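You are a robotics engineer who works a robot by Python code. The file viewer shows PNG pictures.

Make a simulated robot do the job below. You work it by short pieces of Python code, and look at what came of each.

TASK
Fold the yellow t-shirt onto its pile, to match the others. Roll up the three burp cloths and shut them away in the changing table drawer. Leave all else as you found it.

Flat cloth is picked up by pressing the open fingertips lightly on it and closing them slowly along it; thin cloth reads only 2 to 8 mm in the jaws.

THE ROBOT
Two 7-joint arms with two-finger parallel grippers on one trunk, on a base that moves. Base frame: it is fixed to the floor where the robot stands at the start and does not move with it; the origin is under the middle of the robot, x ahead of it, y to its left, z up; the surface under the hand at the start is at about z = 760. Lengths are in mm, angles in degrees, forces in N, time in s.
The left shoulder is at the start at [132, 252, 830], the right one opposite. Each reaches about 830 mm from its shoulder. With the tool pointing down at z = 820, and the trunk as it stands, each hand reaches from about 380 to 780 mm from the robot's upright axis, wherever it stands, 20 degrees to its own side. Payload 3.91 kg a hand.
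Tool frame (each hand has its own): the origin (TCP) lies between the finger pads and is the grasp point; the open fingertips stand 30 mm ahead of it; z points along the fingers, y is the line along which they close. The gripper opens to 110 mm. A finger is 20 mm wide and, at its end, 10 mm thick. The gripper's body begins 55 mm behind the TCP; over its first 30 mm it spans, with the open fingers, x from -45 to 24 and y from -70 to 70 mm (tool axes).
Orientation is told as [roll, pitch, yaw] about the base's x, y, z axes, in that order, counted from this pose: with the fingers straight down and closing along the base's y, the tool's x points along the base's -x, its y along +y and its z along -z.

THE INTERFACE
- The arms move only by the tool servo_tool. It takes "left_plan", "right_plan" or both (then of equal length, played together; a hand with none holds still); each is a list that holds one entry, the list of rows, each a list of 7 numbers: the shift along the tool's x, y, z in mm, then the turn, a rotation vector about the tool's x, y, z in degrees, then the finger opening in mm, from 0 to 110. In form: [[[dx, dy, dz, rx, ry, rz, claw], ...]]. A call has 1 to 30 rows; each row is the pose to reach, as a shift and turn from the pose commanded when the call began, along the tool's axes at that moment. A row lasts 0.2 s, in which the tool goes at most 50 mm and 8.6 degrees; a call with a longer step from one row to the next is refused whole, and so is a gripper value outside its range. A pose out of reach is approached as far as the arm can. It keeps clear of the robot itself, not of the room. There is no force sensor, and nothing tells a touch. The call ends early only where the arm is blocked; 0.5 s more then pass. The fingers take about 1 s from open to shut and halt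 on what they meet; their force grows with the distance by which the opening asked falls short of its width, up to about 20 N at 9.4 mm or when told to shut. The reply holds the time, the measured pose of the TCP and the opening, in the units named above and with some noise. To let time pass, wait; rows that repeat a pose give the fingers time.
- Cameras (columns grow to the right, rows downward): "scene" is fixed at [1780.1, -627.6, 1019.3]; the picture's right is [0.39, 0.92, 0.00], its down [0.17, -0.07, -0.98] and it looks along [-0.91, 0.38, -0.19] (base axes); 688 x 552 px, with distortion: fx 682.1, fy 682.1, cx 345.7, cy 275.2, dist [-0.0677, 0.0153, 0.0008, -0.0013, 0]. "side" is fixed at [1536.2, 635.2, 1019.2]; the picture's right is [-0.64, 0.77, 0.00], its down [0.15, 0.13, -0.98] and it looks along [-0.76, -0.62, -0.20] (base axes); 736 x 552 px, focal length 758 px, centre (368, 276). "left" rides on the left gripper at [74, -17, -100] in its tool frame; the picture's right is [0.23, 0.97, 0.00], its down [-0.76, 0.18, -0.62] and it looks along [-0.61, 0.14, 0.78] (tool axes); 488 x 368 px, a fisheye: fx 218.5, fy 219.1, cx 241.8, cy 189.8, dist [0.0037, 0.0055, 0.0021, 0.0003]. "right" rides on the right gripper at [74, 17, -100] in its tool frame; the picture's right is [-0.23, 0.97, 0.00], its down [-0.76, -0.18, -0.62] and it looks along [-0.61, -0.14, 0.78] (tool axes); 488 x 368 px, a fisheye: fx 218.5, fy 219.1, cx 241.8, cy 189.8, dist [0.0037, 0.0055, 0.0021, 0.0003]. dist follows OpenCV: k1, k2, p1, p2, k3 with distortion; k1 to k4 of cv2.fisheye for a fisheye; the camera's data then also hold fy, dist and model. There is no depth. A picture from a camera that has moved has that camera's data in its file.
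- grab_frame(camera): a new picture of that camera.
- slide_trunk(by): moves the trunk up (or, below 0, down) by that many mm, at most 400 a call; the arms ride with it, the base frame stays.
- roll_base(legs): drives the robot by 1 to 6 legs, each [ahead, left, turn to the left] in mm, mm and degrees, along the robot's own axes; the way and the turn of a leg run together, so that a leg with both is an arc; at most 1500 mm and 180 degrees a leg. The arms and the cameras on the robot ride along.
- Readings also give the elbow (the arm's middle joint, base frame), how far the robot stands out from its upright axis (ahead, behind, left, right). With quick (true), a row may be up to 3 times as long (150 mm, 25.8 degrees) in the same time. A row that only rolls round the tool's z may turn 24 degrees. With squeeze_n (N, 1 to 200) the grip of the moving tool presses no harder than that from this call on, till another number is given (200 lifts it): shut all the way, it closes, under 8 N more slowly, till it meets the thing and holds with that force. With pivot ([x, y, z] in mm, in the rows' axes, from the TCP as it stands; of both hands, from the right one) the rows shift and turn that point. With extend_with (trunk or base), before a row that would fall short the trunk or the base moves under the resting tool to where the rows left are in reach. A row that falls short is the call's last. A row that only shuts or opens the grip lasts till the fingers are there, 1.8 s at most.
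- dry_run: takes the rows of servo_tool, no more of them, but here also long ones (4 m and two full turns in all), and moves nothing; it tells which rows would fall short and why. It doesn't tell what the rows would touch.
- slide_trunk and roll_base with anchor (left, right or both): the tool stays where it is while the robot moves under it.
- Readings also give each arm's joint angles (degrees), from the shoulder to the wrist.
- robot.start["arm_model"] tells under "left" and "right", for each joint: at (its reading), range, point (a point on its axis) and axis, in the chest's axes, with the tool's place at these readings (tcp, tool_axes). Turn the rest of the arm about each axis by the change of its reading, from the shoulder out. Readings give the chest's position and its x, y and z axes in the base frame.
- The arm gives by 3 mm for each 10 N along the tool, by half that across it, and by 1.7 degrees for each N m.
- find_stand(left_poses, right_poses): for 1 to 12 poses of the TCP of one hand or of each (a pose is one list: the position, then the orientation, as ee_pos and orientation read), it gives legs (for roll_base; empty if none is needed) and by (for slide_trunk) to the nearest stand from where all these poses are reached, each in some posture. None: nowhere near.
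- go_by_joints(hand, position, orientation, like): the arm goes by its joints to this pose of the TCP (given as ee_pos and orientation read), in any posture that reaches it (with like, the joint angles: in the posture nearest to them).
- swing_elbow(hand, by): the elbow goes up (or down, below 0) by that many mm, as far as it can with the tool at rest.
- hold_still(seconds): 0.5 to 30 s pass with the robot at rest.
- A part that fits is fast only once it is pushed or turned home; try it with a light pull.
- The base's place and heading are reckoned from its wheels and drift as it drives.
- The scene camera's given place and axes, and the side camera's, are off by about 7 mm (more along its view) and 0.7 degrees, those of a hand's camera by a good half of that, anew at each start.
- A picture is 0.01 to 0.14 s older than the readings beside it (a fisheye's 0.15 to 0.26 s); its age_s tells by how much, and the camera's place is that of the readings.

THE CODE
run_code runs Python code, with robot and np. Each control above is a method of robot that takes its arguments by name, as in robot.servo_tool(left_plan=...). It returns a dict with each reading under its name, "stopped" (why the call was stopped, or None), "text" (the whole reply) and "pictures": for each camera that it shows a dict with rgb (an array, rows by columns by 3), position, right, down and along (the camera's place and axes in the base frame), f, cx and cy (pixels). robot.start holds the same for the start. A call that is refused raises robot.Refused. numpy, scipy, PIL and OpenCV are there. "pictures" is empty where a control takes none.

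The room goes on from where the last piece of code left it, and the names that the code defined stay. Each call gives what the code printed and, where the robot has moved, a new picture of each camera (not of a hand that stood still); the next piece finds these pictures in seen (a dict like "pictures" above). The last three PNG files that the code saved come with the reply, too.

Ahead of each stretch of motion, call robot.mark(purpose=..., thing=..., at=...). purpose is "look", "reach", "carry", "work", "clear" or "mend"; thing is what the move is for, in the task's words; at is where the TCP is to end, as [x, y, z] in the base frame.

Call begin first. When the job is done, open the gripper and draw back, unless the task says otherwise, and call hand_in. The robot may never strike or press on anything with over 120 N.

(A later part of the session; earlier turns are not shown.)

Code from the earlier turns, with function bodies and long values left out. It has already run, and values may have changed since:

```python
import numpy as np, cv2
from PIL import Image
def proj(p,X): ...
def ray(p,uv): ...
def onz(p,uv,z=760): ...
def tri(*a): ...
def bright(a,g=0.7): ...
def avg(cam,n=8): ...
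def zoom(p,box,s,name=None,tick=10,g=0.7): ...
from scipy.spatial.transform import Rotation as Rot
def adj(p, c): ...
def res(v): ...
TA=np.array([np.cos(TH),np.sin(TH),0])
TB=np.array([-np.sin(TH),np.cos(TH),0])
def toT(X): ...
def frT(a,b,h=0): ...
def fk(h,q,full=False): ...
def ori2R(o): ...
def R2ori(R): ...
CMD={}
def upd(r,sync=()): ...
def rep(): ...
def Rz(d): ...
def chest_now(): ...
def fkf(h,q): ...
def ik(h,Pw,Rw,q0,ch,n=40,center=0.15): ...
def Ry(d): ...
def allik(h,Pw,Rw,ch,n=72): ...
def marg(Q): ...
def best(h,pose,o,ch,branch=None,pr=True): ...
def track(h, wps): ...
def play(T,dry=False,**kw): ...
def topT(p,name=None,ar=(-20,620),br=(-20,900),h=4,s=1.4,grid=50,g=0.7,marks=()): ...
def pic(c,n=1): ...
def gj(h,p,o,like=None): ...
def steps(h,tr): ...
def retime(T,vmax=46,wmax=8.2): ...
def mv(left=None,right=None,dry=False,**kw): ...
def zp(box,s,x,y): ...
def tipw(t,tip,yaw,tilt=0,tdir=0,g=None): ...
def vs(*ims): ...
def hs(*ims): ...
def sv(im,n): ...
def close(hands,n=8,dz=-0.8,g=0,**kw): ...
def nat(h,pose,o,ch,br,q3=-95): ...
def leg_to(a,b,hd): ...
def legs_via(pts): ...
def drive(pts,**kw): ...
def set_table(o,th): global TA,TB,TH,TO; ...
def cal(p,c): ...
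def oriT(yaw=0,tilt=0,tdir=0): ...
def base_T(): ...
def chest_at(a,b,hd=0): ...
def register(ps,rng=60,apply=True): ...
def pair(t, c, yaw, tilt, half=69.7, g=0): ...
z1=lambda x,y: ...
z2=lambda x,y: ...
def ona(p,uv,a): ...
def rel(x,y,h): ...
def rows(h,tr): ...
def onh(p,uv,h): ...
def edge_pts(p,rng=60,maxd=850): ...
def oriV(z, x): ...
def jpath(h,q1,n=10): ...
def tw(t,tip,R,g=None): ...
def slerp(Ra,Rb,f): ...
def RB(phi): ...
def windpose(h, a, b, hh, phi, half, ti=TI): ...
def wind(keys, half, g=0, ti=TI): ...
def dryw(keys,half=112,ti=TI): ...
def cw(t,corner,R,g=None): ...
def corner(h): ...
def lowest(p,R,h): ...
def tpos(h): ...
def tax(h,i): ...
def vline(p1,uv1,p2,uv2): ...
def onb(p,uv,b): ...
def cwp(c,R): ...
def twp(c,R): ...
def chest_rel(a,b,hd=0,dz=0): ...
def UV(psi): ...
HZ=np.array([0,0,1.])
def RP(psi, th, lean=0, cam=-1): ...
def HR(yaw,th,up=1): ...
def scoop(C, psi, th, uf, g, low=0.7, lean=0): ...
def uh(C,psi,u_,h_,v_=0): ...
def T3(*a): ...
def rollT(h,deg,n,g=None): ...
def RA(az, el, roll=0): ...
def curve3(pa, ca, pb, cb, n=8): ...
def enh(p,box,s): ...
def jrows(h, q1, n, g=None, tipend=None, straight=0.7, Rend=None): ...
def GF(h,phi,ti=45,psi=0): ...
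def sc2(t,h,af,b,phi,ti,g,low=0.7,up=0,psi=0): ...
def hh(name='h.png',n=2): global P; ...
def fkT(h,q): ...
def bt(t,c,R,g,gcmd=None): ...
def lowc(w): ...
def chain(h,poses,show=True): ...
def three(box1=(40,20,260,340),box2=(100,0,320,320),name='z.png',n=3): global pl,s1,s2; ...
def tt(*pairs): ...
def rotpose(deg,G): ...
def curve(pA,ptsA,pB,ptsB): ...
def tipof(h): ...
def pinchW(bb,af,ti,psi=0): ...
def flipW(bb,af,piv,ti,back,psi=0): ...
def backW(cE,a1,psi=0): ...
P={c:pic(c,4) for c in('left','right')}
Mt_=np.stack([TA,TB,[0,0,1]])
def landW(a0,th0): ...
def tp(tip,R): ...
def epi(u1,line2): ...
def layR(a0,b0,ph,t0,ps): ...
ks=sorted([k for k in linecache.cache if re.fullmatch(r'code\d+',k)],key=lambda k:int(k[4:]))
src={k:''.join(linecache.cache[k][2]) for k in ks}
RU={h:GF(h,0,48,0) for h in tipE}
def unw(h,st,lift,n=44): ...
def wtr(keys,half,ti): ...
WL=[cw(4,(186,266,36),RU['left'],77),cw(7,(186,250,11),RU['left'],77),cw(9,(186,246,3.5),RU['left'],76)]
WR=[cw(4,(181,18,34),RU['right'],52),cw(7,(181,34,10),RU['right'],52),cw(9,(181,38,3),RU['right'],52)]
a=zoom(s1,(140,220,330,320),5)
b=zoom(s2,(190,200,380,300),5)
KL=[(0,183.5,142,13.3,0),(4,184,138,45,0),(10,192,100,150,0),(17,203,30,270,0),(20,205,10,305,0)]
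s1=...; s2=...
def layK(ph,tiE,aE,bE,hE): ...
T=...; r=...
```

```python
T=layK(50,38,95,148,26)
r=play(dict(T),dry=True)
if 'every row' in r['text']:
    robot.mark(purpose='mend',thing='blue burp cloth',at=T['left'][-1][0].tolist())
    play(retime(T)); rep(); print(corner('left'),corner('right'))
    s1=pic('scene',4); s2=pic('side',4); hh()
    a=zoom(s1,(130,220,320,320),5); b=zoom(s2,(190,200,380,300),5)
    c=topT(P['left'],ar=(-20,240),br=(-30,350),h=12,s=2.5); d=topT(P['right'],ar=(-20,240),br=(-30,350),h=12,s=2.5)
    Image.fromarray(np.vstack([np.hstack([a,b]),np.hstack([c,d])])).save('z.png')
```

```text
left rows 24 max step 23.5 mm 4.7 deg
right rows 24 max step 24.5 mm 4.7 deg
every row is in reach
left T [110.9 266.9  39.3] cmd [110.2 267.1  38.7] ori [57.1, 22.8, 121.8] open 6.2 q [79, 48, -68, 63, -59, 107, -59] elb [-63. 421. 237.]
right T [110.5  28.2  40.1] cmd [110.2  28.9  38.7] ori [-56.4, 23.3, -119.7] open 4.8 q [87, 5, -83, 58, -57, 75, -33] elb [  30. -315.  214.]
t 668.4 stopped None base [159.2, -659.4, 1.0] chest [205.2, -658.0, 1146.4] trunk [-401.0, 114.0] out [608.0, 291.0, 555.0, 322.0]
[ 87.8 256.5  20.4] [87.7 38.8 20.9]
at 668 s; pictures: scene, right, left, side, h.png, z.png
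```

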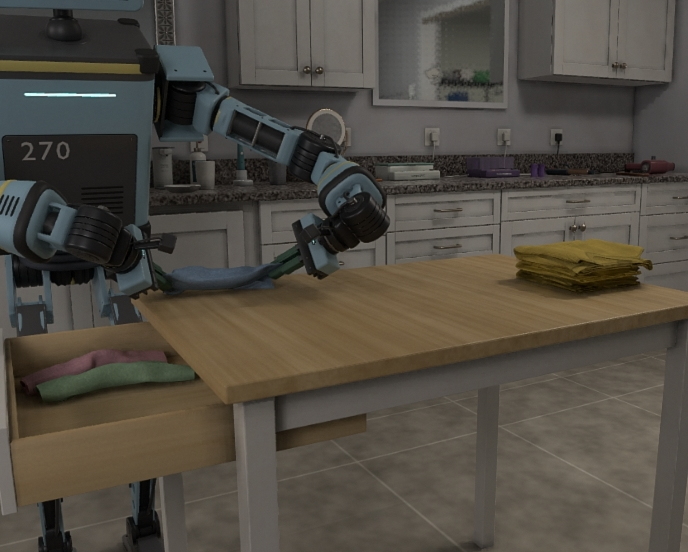

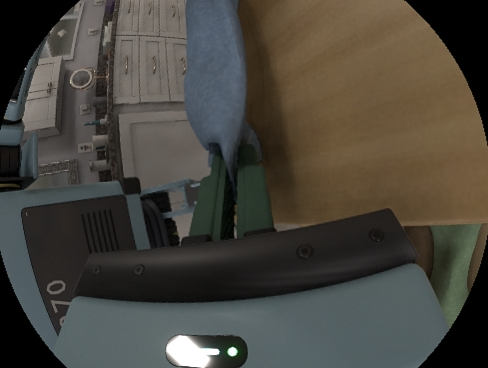

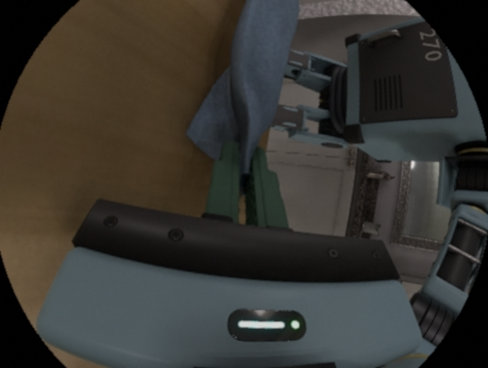

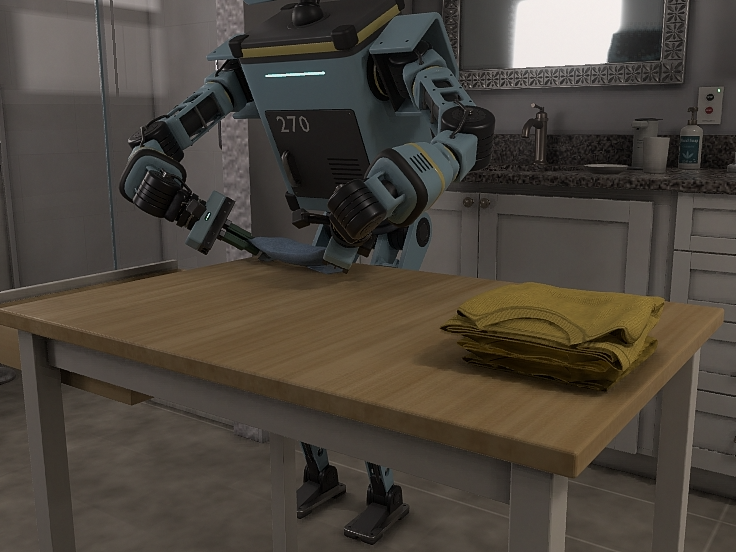

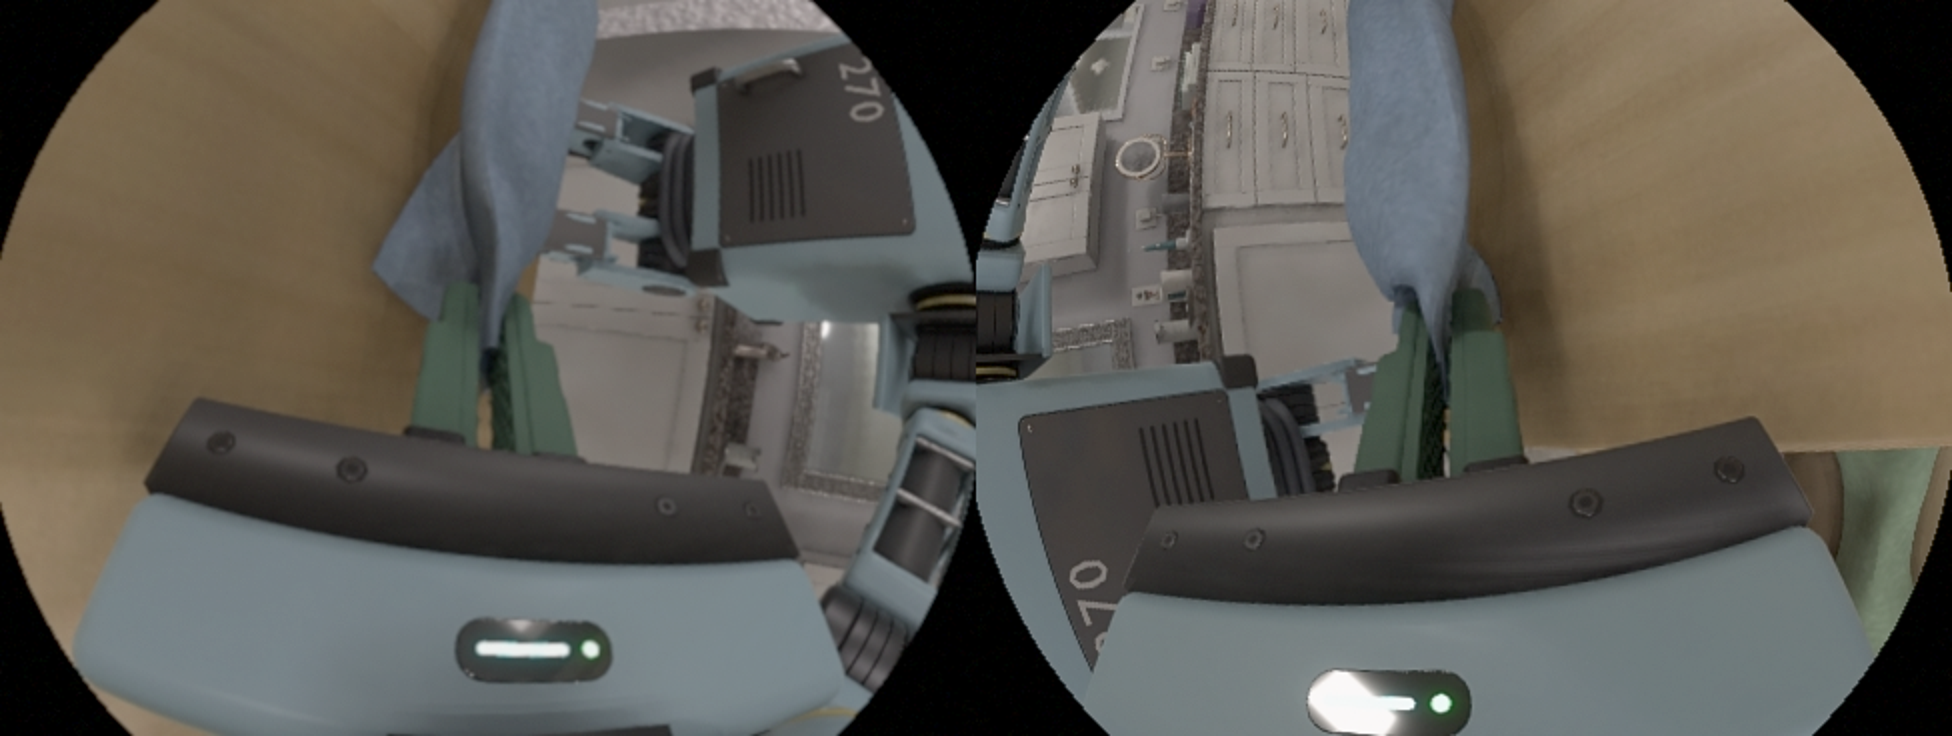

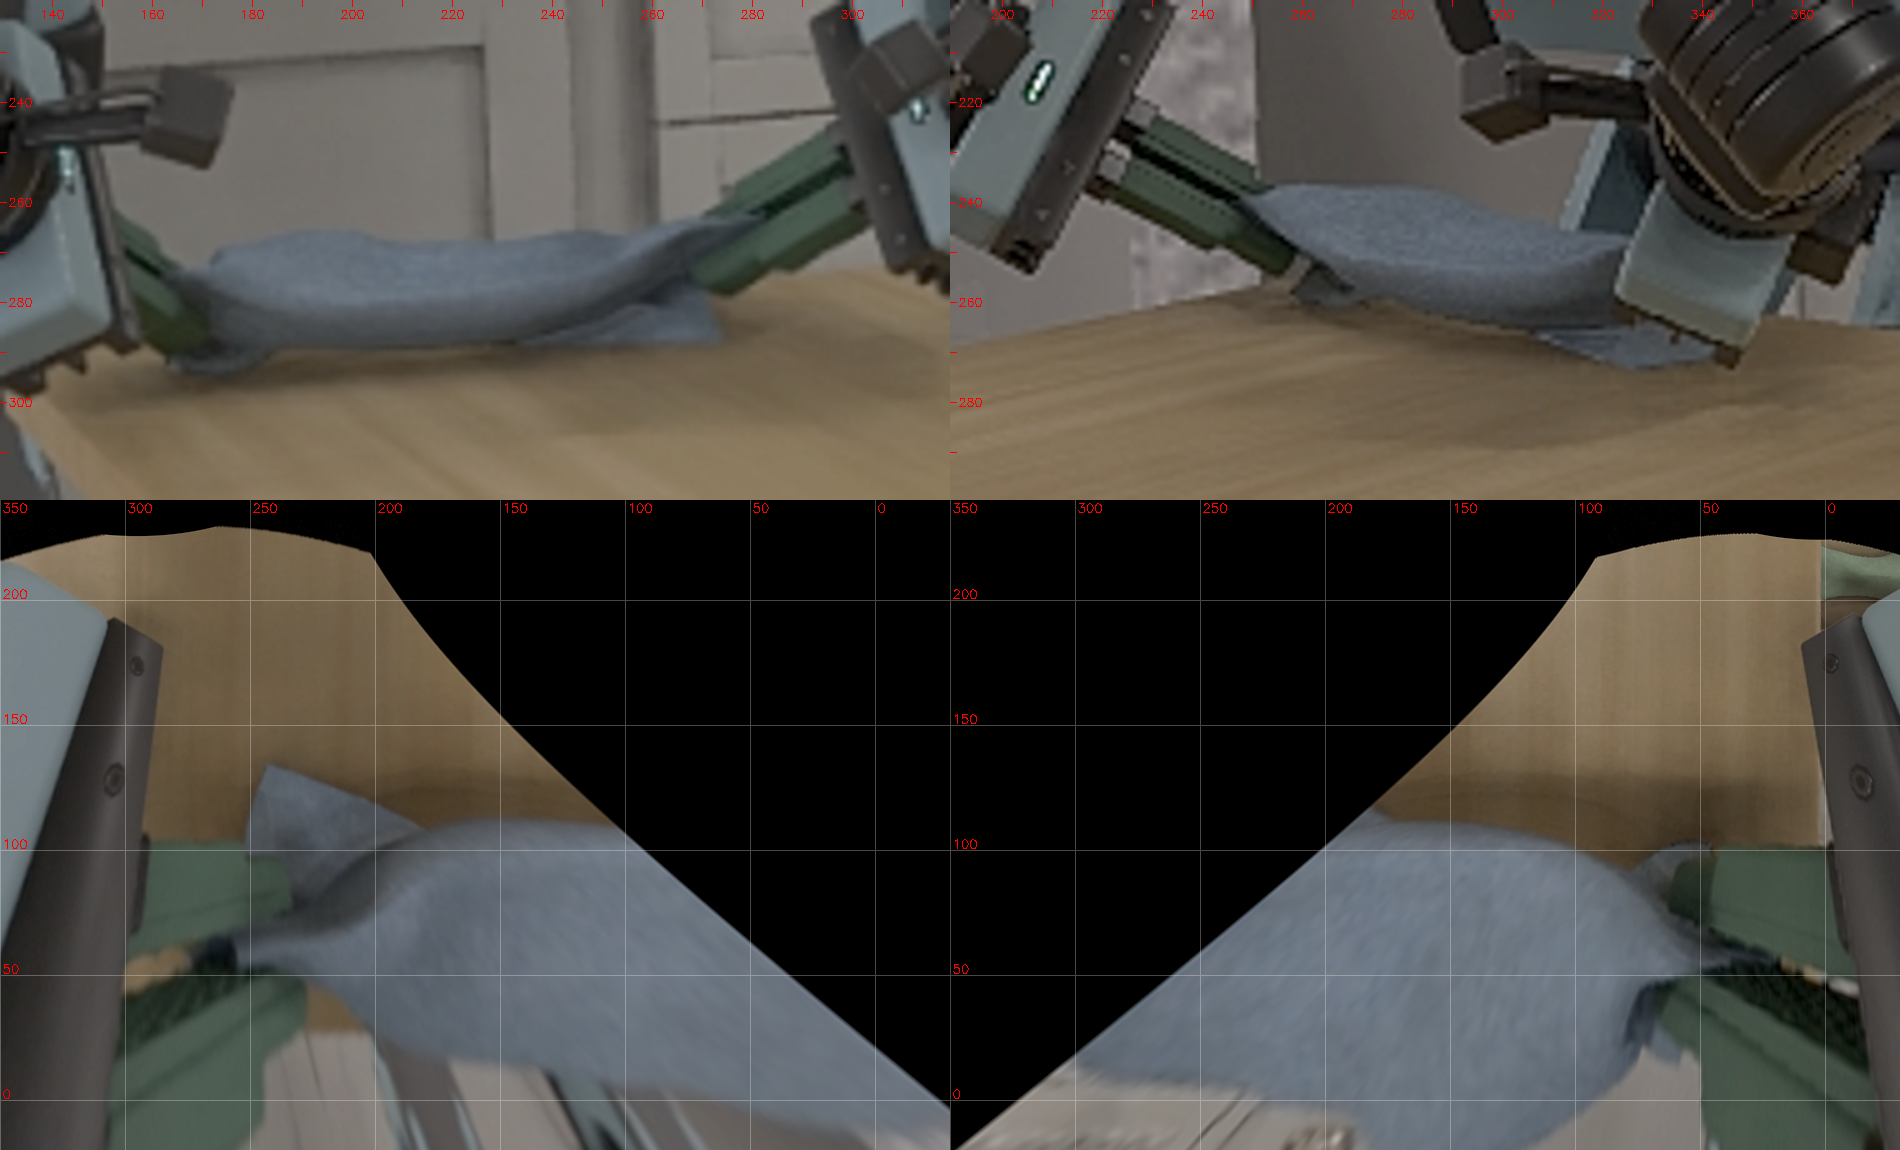

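```python
W={}
for h,sg in(('left',1),('right',-1)):
    p,R,g=CMD[h]; t0=toT(p+30*R[:,2]); z=np.stack([TA,TB,HZ],1).T@R[:,2]; v=np.array([0,sg,0.])
    W[h]=[tw(2,tuple(t0),R,17),tw(4,tuple(t0-z*8+v*6),R,20),tw(8,tuple(t0-z*30+v*22),GF(h,46,38),24),
          tw(15,(118,148+sg*135,88),GF(h,12,32),36),tw(19,(108,148+sg*112,105),GF(h,0,28 if h=='left' else 40),44)]
r=mv(**W,dry=True)
if 'every row' in r['text']:
    robot.mark(purpose='clear',thing='blue burp cloth',at=frT(*W['left'][-1][1]).tolist())
    mv(**W); rep()
    s1=pic('scene',4); s2=pic('side',4); hh(n=3)
    a=zoom(s1,(130,220,320,320),5); b=zoom(s2,(190,200,380,300),5)
    c=topT(P['left'],ar=(-20,240),br=(-30,350),h=15,s=2.5); d=topT(P['right'],ar=(-20,240),br=(-30,350),h=15,s=2.5)
    Image.fromarray(np.vstack([np.hstack([a,b]),np.hstack([c,d])])).save('z.png')
```

```text
left rows 19 max step 10.9 mm 6.1 deg
right rows 19 max step 10.9 mm 6.1 deg
every row is in reach
left T [110.4 271.7 132.2] cmd [108.  274.1 131.5] ori [0.9, 27.5, 91.4] open 44.1 q [80, 75, -61, 110, -76, 73, -61] elb [-161.  501.  324.]
right T [106.8  17.4 129.4] cmd [108.   16.7 128. ] ori [0.3, 39.9, -88.6] open 43.7 q [104, 21, -93, 105, -100, 46, -7] elb [  53. -404.  305.]
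t 673.4 stopped None base [159.2, -659.4, 1.0] chest [206.8, -657.2, 1146.4] trunk [-401.0, 114.0] out [490.0, 290.0, 638.0, 399.0]
at 673 s; pictures: scene, right, left, side, h.png, z.png
```

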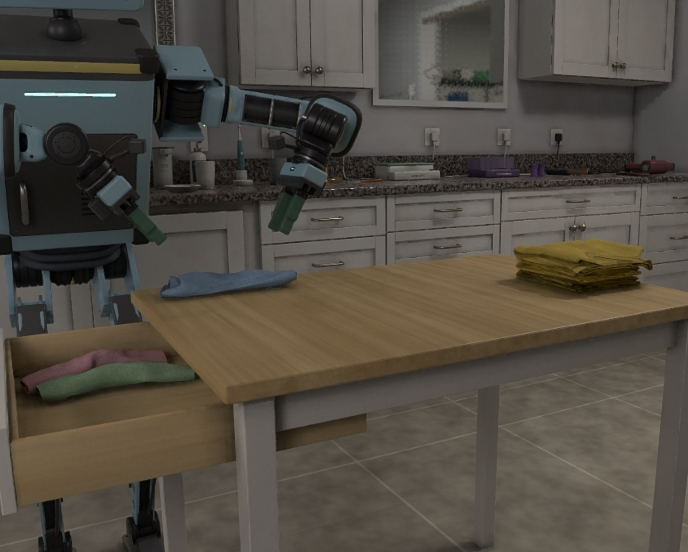

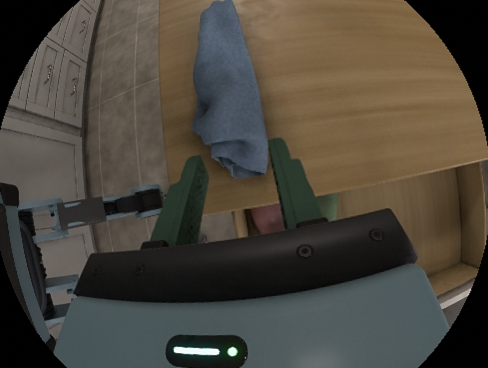

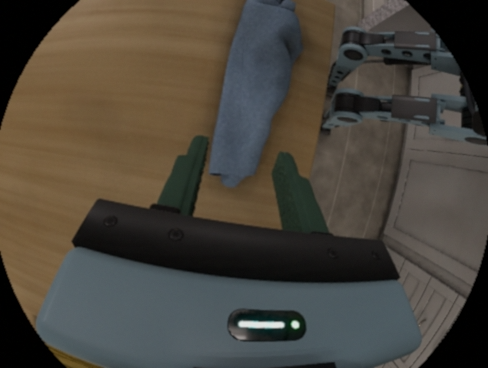

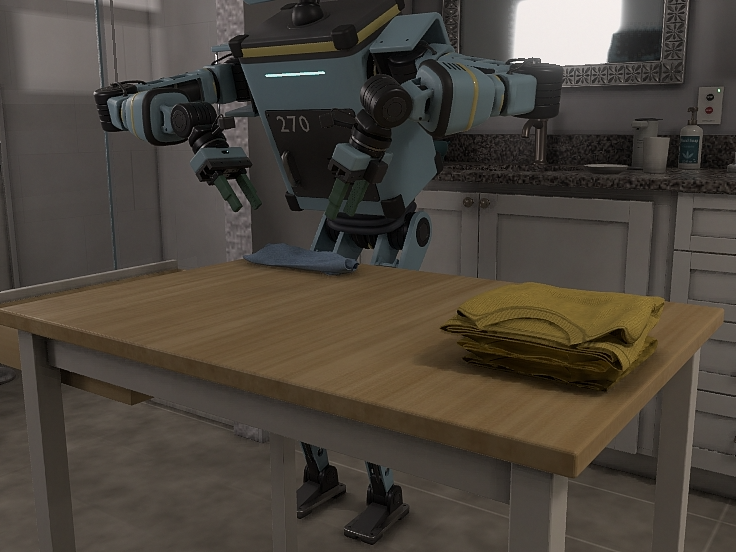

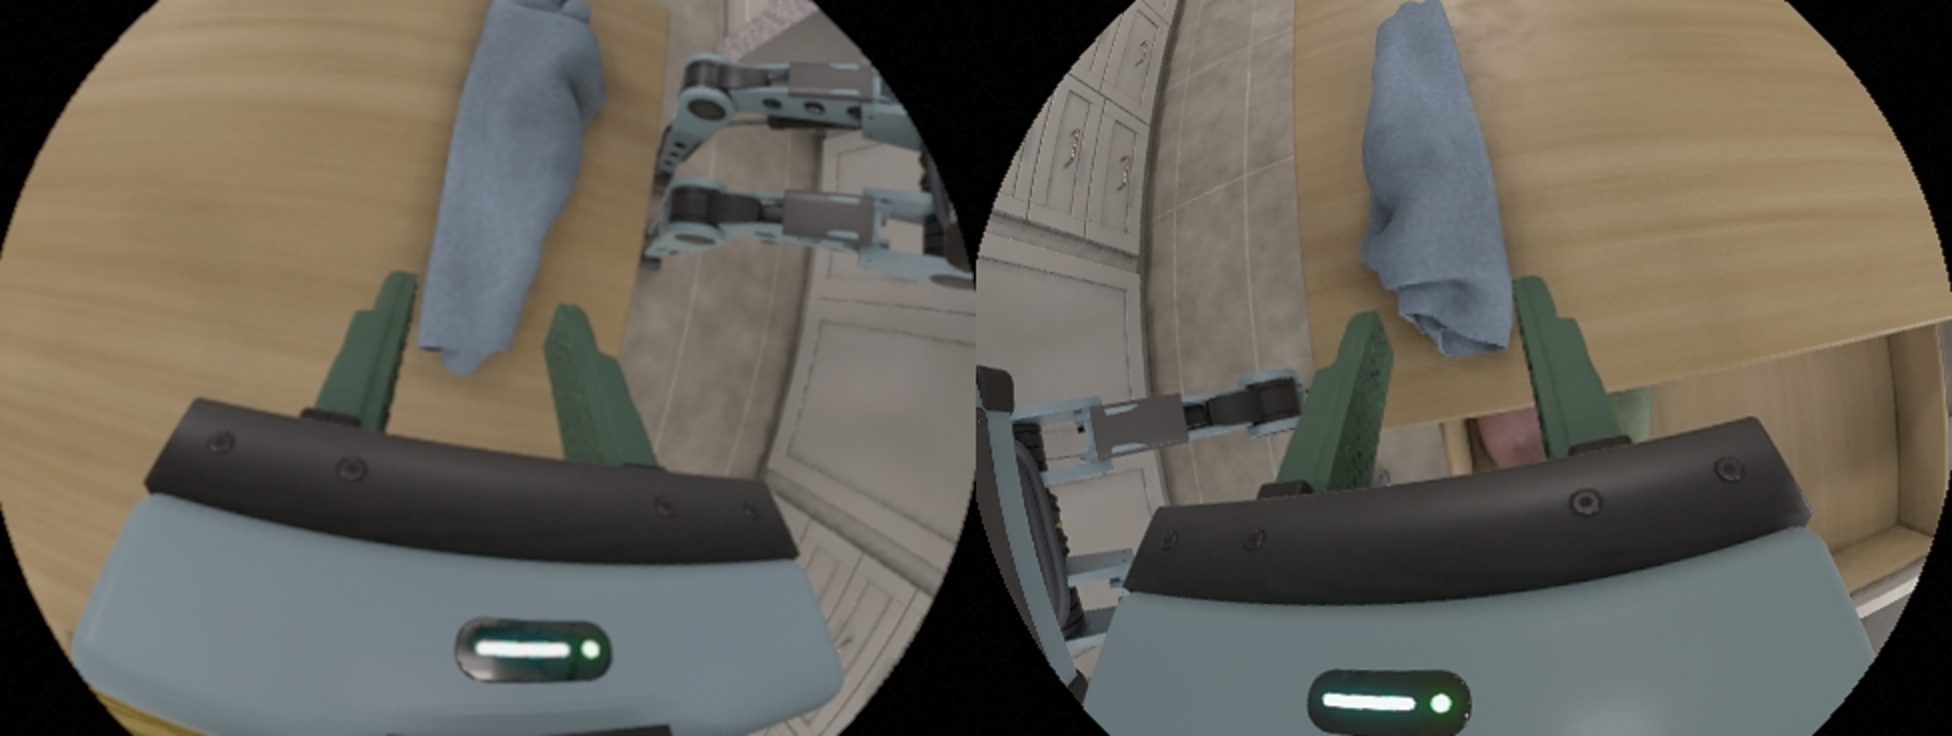

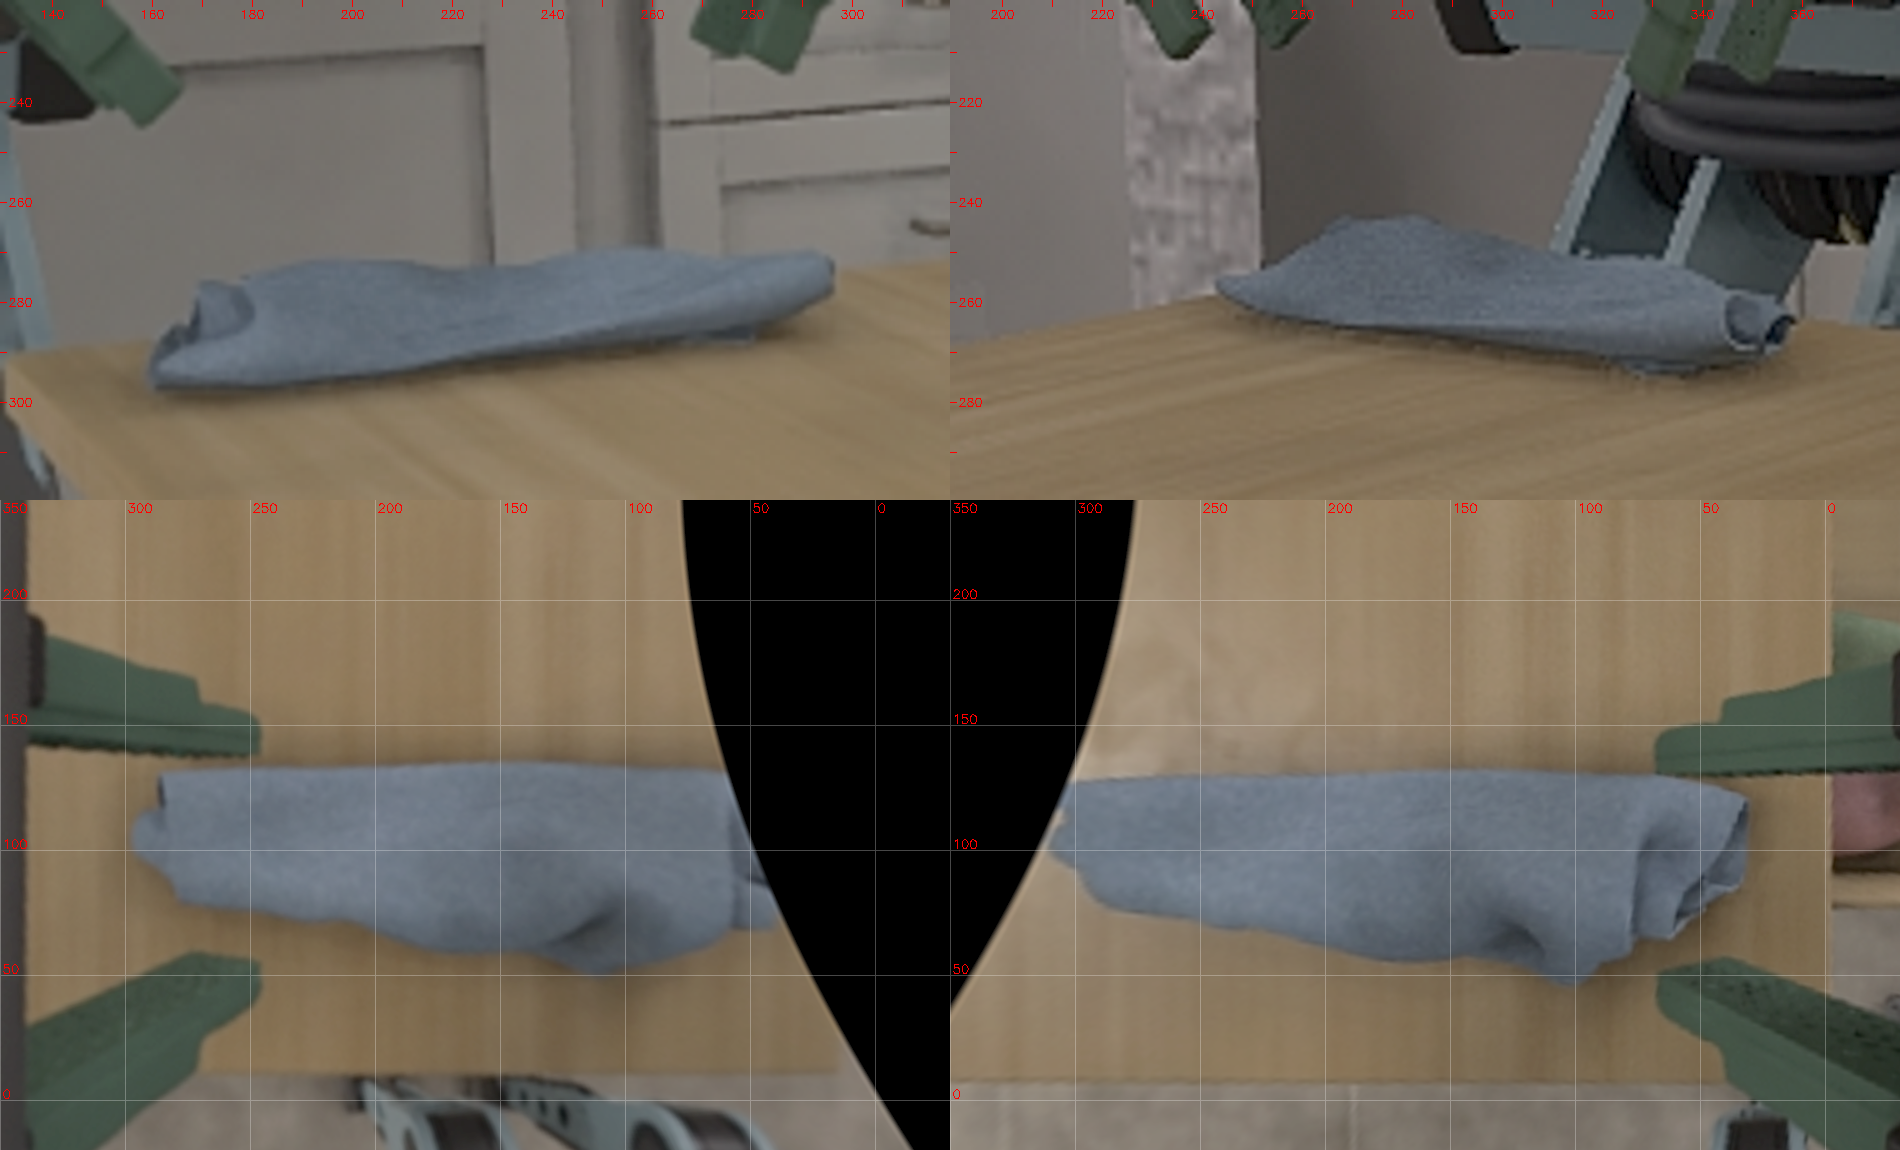

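```python
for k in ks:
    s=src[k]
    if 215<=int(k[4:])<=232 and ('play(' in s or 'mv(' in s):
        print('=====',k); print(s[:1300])
pl=pic('left',6); pr=pic('right',6)
a=zoom(pl,(180,0,330,200),5); b=zoom(pr,(160,0,310,200),5); Image.fromarray(np.hstack([a,b])).save('z.png')
```

```text
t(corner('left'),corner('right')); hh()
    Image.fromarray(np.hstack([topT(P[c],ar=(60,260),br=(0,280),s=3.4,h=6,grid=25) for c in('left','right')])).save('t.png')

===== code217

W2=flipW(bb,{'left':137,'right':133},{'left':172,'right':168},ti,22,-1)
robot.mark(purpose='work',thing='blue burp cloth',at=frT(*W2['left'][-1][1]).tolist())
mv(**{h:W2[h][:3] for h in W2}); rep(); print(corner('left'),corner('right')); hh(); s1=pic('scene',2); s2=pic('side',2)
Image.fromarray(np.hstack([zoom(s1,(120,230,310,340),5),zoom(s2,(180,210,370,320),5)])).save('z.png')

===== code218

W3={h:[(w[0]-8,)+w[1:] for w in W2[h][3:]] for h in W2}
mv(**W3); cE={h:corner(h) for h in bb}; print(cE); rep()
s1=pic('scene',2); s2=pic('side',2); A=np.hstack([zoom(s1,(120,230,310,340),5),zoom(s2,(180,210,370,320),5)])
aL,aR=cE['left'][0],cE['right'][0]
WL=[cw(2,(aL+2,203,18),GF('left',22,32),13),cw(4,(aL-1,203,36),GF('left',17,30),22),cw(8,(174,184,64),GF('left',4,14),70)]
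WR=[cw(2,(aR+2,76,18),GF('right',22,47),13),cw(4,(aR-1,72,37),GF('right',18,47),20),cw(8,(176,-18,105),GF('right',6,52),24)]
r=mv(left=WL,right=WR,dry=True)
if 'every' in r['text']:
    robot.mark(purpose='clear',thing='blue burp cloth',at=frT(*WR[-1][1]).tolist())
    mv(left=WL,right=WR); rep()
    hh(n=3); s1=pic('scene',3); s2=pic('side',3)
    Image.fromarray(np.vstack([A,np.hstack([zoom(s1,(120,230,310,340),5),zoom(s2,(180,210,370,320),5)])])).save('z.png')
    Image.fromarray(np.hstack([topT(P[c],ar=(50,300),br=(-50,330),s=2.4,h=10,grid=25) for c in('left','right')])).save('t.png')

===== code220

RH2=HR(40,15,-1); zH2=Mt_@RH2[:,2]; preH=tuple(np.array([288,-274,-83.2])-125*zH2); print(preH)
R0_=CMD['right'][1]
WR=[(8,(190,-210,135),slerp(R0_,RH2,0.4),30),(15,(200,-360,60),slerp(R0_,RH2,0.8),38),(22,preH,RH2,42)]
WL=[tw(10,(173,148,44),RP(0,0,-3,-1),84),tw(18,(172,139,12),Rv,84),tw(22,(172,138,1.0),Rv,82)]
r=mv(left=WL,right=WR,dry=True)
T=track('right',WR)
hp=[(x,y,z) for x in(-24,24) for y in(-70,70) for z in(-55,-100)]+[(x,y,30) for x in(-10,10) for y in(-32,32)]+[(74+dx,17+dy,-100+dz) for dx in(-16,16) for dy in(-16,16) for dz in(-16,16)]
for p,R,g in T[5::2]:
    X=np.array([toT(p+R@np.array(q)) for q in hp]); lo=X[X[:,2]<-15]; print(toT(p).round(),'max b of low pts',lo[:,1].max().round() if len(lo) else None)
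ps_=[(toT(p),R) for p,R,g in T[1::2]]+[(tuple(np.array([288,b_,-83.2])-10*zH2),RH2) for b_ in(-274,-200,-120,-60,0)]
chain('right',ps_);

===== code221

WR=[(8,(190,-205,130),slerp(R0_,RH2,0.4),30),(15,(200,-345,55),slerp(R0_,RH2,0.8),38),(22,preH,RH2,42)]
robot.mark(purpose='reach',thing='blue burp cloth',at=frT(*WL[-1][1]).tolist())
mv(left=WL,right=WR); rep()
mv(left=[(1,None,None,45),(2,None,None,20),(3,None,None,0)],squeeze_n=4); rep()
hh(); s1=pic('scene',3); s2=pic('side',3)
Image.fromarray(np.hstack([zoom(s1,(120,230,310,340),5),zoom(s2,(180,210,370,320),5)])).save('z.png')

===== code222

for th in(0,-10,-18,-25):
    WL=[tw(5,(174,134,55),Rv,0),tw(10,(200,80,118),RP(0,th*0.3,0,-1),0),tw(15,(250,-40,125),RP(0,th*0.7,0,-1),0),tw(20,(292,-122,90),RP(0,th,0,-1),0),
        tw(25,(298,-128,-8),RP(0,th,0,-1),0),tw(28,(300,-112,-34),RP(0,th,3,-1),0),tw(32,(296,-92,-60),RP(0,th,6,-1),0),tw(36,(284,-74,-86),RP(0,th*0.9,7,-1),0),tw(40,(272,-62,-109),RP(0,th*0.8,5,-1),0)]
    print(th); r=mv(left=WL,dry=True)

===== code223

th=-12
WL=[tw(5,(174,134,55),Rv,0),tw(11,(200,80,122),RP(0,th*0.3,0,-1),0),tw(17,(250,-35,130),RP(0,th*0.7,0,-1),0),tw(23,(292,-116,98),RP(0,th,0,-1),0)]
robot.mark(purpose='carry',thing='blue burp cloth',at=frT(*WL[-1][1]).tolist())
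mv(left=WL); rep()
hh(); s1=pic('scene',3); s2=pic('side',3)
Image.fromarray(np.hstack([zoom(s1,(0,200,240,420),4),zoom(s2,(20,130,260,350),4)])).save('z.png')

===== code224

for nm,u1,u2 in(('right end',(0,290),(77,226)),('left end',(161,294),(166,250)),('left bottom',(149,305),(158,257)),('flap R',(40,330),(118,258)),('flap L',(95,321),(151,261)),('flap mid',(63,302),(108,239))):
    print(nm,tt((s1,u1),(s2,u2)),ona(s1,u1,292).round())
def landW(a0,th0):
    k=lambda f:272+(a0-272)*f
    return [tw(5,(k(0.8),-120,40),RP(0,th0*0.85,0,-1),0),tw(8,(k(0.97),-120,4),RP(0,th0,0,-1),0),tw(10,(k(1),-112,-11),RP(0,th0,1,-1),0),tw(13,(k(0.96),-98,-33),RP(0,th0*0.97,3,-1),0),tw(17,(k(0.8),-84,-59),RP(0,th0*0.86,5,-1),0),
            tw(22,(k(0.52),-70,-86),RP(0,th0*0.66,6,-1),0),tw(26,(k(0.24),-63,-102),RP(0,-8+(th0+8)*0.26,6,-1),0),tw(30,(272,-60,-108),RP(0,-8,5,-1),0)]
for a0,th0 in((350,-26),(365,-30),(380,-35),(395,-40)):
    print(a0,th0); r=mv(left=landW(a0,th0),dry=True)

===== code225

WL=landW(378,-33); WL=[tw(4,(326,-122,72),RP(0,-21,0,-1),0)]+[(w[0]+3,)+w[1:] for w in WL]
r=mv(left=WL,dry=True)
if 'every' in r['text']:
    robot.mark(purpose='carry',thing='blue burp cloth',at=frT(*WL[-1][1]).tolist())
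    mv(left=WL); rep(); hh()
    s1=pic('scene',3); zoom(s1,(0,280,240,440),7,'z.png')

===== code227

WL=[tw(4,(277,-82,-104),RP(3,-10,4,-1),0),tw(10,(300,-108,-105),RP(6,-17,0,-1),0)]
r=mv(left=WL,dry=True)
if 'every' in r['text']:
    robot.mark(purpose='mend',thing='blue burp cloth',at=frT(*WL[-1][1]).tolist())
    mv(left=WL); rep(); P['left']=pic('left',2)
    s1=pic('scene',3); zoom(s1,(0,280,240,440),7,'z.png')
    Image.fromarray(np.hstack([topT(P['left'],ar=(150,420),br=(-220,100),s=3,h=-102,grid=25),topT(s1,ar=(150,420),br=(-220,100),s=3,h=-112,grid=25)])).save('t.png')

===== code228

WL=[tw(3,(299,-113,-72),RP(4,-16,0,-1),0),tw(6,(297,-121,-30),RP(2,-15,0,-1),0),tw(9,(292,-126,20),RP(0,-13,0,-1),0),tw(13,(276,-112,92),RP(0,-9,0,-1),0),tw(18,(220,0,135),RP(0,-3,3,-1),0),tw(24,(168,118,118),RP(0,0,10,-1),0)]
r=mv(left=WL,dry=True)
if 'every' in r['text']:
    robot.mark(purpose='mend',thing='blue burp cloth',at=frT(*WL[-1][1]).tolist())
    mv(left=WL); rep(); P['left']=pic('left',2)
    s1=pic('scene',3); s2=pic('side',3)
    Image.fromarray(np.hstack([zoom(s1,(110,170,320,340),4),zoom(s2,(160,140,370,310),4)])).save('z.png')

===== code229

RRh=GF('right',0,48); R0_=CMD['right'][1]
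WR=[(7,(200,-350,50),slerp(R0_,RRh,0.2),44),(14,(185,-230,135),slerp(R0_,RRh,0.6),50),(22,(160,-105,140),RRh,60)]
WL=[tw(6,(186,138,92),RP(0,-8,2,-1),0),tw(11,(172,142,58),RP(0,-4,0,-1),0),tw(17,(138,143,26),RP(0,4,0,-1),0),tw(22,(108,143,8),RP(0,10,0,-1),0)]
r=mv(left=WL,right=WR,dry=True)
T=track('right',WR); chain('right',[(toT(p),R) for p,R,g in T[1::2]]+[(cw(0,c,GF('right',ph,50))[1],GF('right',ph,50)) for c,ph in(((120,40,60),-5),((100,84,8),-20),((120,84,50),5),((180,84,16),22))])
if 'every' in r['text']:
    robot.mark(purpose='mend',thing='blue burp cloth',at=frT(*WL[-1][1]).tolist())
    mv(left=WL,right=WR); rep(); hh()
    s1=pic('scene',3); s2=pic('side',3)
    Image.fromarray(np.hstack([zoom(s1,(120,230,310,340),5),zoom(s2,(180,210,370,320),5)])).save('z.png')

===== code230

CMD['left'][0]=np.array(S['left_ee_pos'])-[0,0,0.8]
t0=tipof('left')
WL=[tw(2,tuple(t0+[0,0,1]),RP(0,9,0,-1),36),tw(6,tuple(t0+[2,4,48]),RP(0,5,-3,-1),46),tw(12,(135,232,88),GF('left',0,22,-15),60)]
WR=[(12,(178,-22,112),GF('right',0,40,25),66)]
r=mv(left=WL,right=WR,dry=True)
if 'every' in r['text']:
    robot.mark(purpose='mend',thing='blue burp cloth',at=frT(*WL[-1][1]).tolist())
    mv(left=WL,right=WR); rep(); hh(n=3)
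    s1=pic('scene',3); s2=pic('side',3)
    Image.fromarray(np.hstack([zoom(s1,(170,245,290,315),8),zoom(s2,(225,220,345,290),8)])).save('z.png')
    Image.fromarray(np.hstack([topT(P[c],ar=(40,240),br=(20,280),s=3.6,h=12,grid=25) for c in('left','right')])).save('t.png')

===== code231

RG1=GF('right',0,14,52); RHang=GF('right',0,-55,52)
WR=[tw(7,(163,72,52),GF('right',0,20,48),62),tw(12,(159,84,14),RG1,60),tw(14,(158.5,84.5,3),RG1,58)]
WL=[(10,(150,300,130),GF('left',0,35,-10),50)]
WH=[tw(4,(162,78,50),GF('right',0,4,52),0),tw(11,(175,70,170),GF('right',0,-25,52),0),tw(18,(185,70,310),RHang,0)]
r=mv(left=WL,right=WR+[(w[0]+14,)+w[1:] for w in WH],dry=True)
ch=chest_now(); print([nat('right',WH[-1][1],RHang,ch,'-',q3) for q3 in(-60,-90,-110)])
at 673 s; pictures: z.png
```

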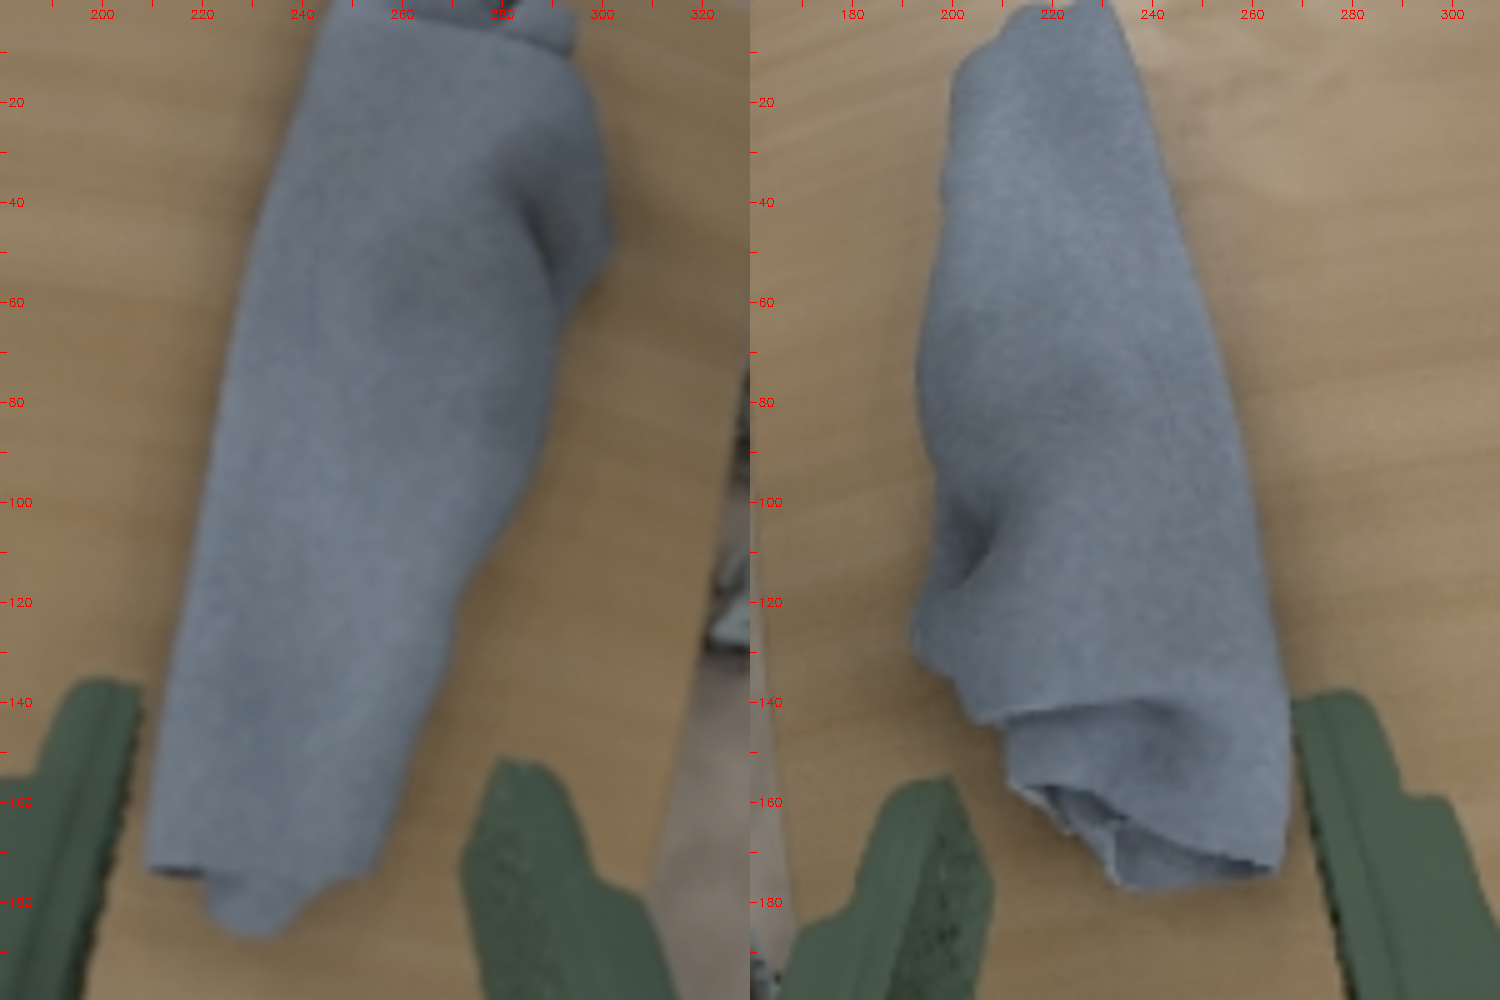

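```python
for k in ('code215','code216'): print('=====',k); print(src[k][:2000])
# near-edge points seen by both hand cameras
for u1,u2 in(((302,47),(192,127)),((290,85),(193,75)),((271,122),(198,40)),((254,174),(201,12))):
    print(tt((pl,u1),(pr,u2)))
```

```text
===== code215

P={c:pic(c,4) for c in('left','right')}
Image.fromarray(np.vstack([np.hstack([zoom(P['left'],(225,0,315,60),10),zoom(P['right'],(170,10,260,70),10)]),np.hstack([zoom(P['left'],(200,110,290,180),10),zoom(P['right'],(190,120,280,190),10)])])).save('z.png')
Image.fromarray(np.hstack([topT(P[c],ar=(60,260),br=(0,280),s=3.4,h=4,grid=25) for c in('left','right')])).save('t.png')

===== code216

af={'left':138,'right':135}; lw={'left':-0.2,'right':0.3}
W={h:[sc2(2,h,126,bb[h],-18,ti[h],18,up=7),sc2(4,h,af[h]-2,bb[h],-14,ti[h],36,up=10),sc2(6,h,af[h],bb[h],-12,ti[h],36,low=lw[h]),sc2(8,h,af[h],bb[h],-14,ti[h],26,low=lw[h]),sc2(10,h,af[h],bb[h],-18,ti[h],17,low=lw[h]),sc2(12,h,af[h],bb[h],-22,ti[h],9,low=lw[h]+0.3),sc2(13,h,af[h],bb[h],-23,ti[h],7,low=lw[h]+0.5)[:3]+(0,)] for h in bb}
r=mv(**W,dry=True)
if 'every' in r['text']:
    robot.mark(purpose='mend',thing='blue burp cloth',at=frT(*W['left'][-1][1]).tolist())
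    mv(**W); rep(); print(corner('left'),corner('right')); hh()
    Image.fromarray(np.hstack([topT(P[c],ar=(60,260),br=(0,280),s=3.4,h=6,grid=25) for c in('left','right')])).save('t.png')

(array([ 46.2, 104.8,   8.4]), [1.8, 1.8])
(array([ 59.1, 168.1,  23.6]), [0.7, 0.7])
(array([ 73.7, 217.5,  30.6]), [1.5, 1.5])
(array([ 81.1, 276.5,  27.6]), [0.5, 0.5])
at 673 s; pictures: none, as the robot has not moved
```

```python
Rv=RP(0,0,0,-1)
WL=[tw(7,(98,190,74),GF('left',0,12),84),tw(12,(96,160,26),Rv,92),tw(16,(96,158,0.4),Rv,90)]
WR=[tw(7,(125,-90,135),GF('right',0,43),44),tw(16,(165,-270,120),GF('right',0,46,-10),42)]
r=mv(left=WL,right=WR,dry=True)
def landB(a0,a1,t0,t1):
    k=lambda f:a1+(a0-a1)*f; th=lambda f:t1+(t0-t1)*f
    return [((k(1),-118,30),RP(0,th(1),0,-1)),((k(1),-117,-8),RP(0,th(1),0,-1)),((k(1),-108,-32),RP(0,th(1),3,-1)),((k(0.9),-93,-57),RP(0,th(0.9),7,-1)),((k(0.5),-75,-85),RP(0,th(0.5),8,-1)),((k(0),-66,-109),RP(0,th(0),6,-1))]
for a0,a1,t0,t1 in((322,284,-12,-8),(322,284,-18,-12),(322,284,-24,-18)):
    print(a0,a1,t0,t1)
    chain('left',[tp((96,158,2),Rv),tp((100,150,60),Rv),tp((160,80,125),RP(0,0.3*t0,0,-1)),tp((250,-35,130),RP(0,0.7*t0,0,-1)),tp((310,-116,95),RP(0,t0,0,-1))]+[tp(*x) for x in landB(a0,a1,t0,t1)])
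```

```text
left rows 16 max step 13.9 mm 3.2 deg
right rows 16 max step 25.3 mm 1.4 deg
every row is in reach
322 284 -12 -8
left hand would fall short: row 6, 7, 8, 9, 10, 11 (row 6: the arm would meet the other arm; short by 22.0 mm and 0.0 degrees; the last pose is in reach with the trunk moved by -150.0 mm; with extend_with the robot looks for a place from which the rows are in reach)
322 284 -18 -12
left hand would fall short: row 6, 7, 8, 9, 10, 11 (row 6: the arm would meet the other arm; short by 11.0 mm and 0.0 degrees; the last pose is in reach with the trunk moved by -200.0 mm; with extend_with the robot looks for a place from which the rows are in reach)
322 284 -24 -18
left hand would fall short: row 6, 7, 8, 9, 10, 11 (row 6: the arm would meet the other arm; short by 44.0 mm and 0.0 degrees; the last pose is in reach with the trunk moved by -200.0 mm; with extend_with the robot looks for a place from which the rows are in reach)
at 673 s; pictures: scene, side
```

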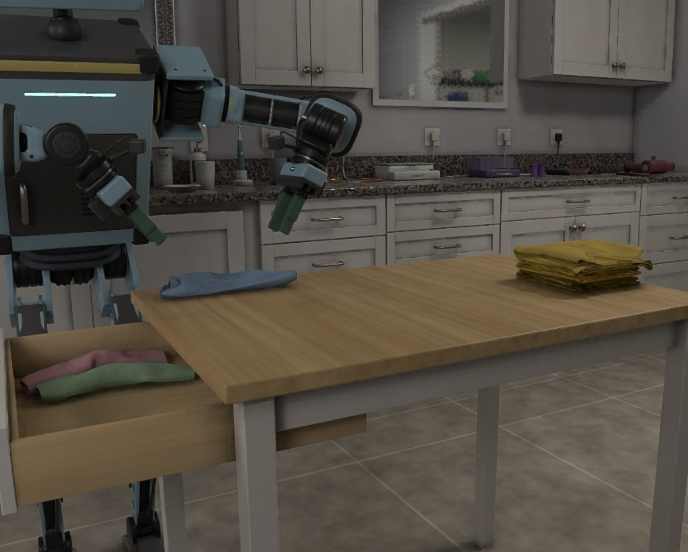

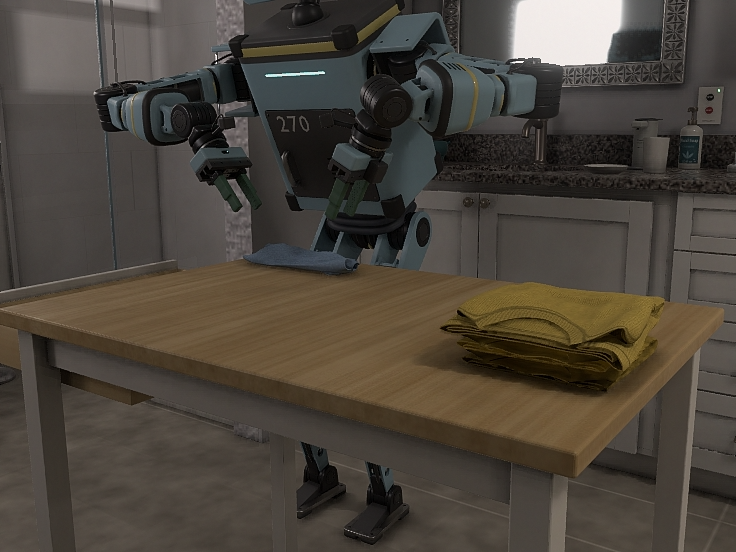

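```python
for k in ks:
    s=src[k]
    if 113<=int(k[4:])<=121 and ('RH' in s): print('=====',k); print(s[:700])
R0_=CMD['right'][1]
hp=[(x,y,z) for x in(-24,24) for y in(-70,70) for z in(-55,-100)]+[(-45,y,z) for y in(-16,16) for z in(-55,-88)]+[(x,y,30) for x in(-10,10) for y in(-32,32)]+[(74+dx,17+dy,-100+dz) for dx in(-16,16) for dy in(-16,16) for dz in(-16,16)]
for up in(1,-1):
    RH3=HR(40,15,up); z3=Mt_@RH3[:,2]; pre3=tuple(np.array([288,-274,-83.2])-125*z3)
    print(up,np.round(pre3),np.degrees(Rot.from_matrix(R0_.T@RH3).magnitude()).round())
    WR=[(9,(165,-190,140),slerp(R0_,RH3,0.3),42),(17,(195,-345,60),slerp(R0_,RH3,0.75),42),(24,pre3,RH3,42)]
    T=track('right',WR)
    chain('right',[(toT(p),R) for p,R,g in T[1::2]]+[(tuple(np.array([288,b_,-83.2])-10*z3),RH3) for b_ in(-274,-200,-120,-60,0)])
```

```text
===== code114
ch=chest_now(); HB=np.array([288,-1,-83.5]); pre=tuple(HB-115*zH+[0,-12,0])
q=nat('right',pre,RH,ch,'+')[0]; print(pre,q); jpath('right',q,8)
robot.mark(purpose='reach',thing='changing table drawer',at=frT(*pre).tolist())
r=gj('right',pre,RH,q); rep()
A={c:pic(c,4) for c in ['scene','right']}
zoom(A['right'],(0,0,488,368),3,'a.png',tick=20)
===== code115
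p=A['right']
for uv in [(228.5,72),(236,112),(244.5,152)]: print(onb(p,uv,-1).round(1))
print([ (toT(t[0]).round(1),t[1]) for t in [tri((p,(228.3,73)),(A['scene'],(177,389))),tri((p,(244.5,154)),(A['scene'],(163.5,369.5)))]])
W=[(3,tuple(HB-55*zH+[0,-3,0]),RH,42),(6,tuple(HB-12*zH),RH,40)]
r=mv(right=W,dry=True)
r=mv(right=W+[(16,tuple(HB-12*zH+[0,-340,0]),RH,40)],dry=True)
===== code116
HB=np.array([288,-1,-83.2]); G_=HB-10*zH
robot.mark(purpose='reach',thing='changing table drawer',at=frT(*G_).tolist())
mv(right=[(3,tuple(HB-50*zH+[0,-3,0]),RH,42),(6,tuple(G_),RH,34),(7,tuple(G_),RH,0)])
print(S['right_opening'],toT(S['right_ee_pos']))
if S['right_opening']>4:
    robot.mark(purpose='work',thing='changing table drawer',at=frT(*(G_+[0,-280,0])).tolist())
    mv(right=[(3,tuple(G_+[0,-30,0]),RH,0),(14,tuple(G_+[0,-280,0]),RH,0)])
rep()
A={c:pic(c,4) for c in ['scene','right','side']}
zoom(A['scene'],(0,270,300,480),5,'a.png',tick=10)
===== code118
G2=np.array([280.5,-282,-82]); C2=(204,496); psi=-16
Wr=[(2,tuple(G2),RH,36),(5,tuple(G2-55*zH+[0,-15,0]),RH,44),(12,(190,-385,40),HR(35,35),44)]
Wl=[tw(7,uh(C2,psi,0,30),RP(psi,0),84),tw(11,uh(C2,psi,0,1.5),RP(psi,0),76),tw(12,uh(C2,psi,0,1.2),RP(psi,0),70)]
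r=mv(left=Wl,right=Wr,dry=True)
robot.mark(purpose='reach',thing='pink burp cloth',at=frT(*Wl[-1][1]).tolist())
mv(left=Wl,right=Wr)
mv(left=[(2,None,None,48),(4,None,None,26),(5,None,None,0)],squeeze_n=4); rep()
A={c:pic(c,4) for c in ['left','scene','side','right']}
zoom(A['side'],(340,220,520,325),8,'e.png',tick=10)
zoom(A['scene'],(310,220,495,305),8,'f.png',tick=10)
1 [ 208. -366.  -58.] 112.0
every row is in reach
-1 [ 208. -366.  -58.] 90.0
every row is in reach
at 673 s; pictures: scene, side
```

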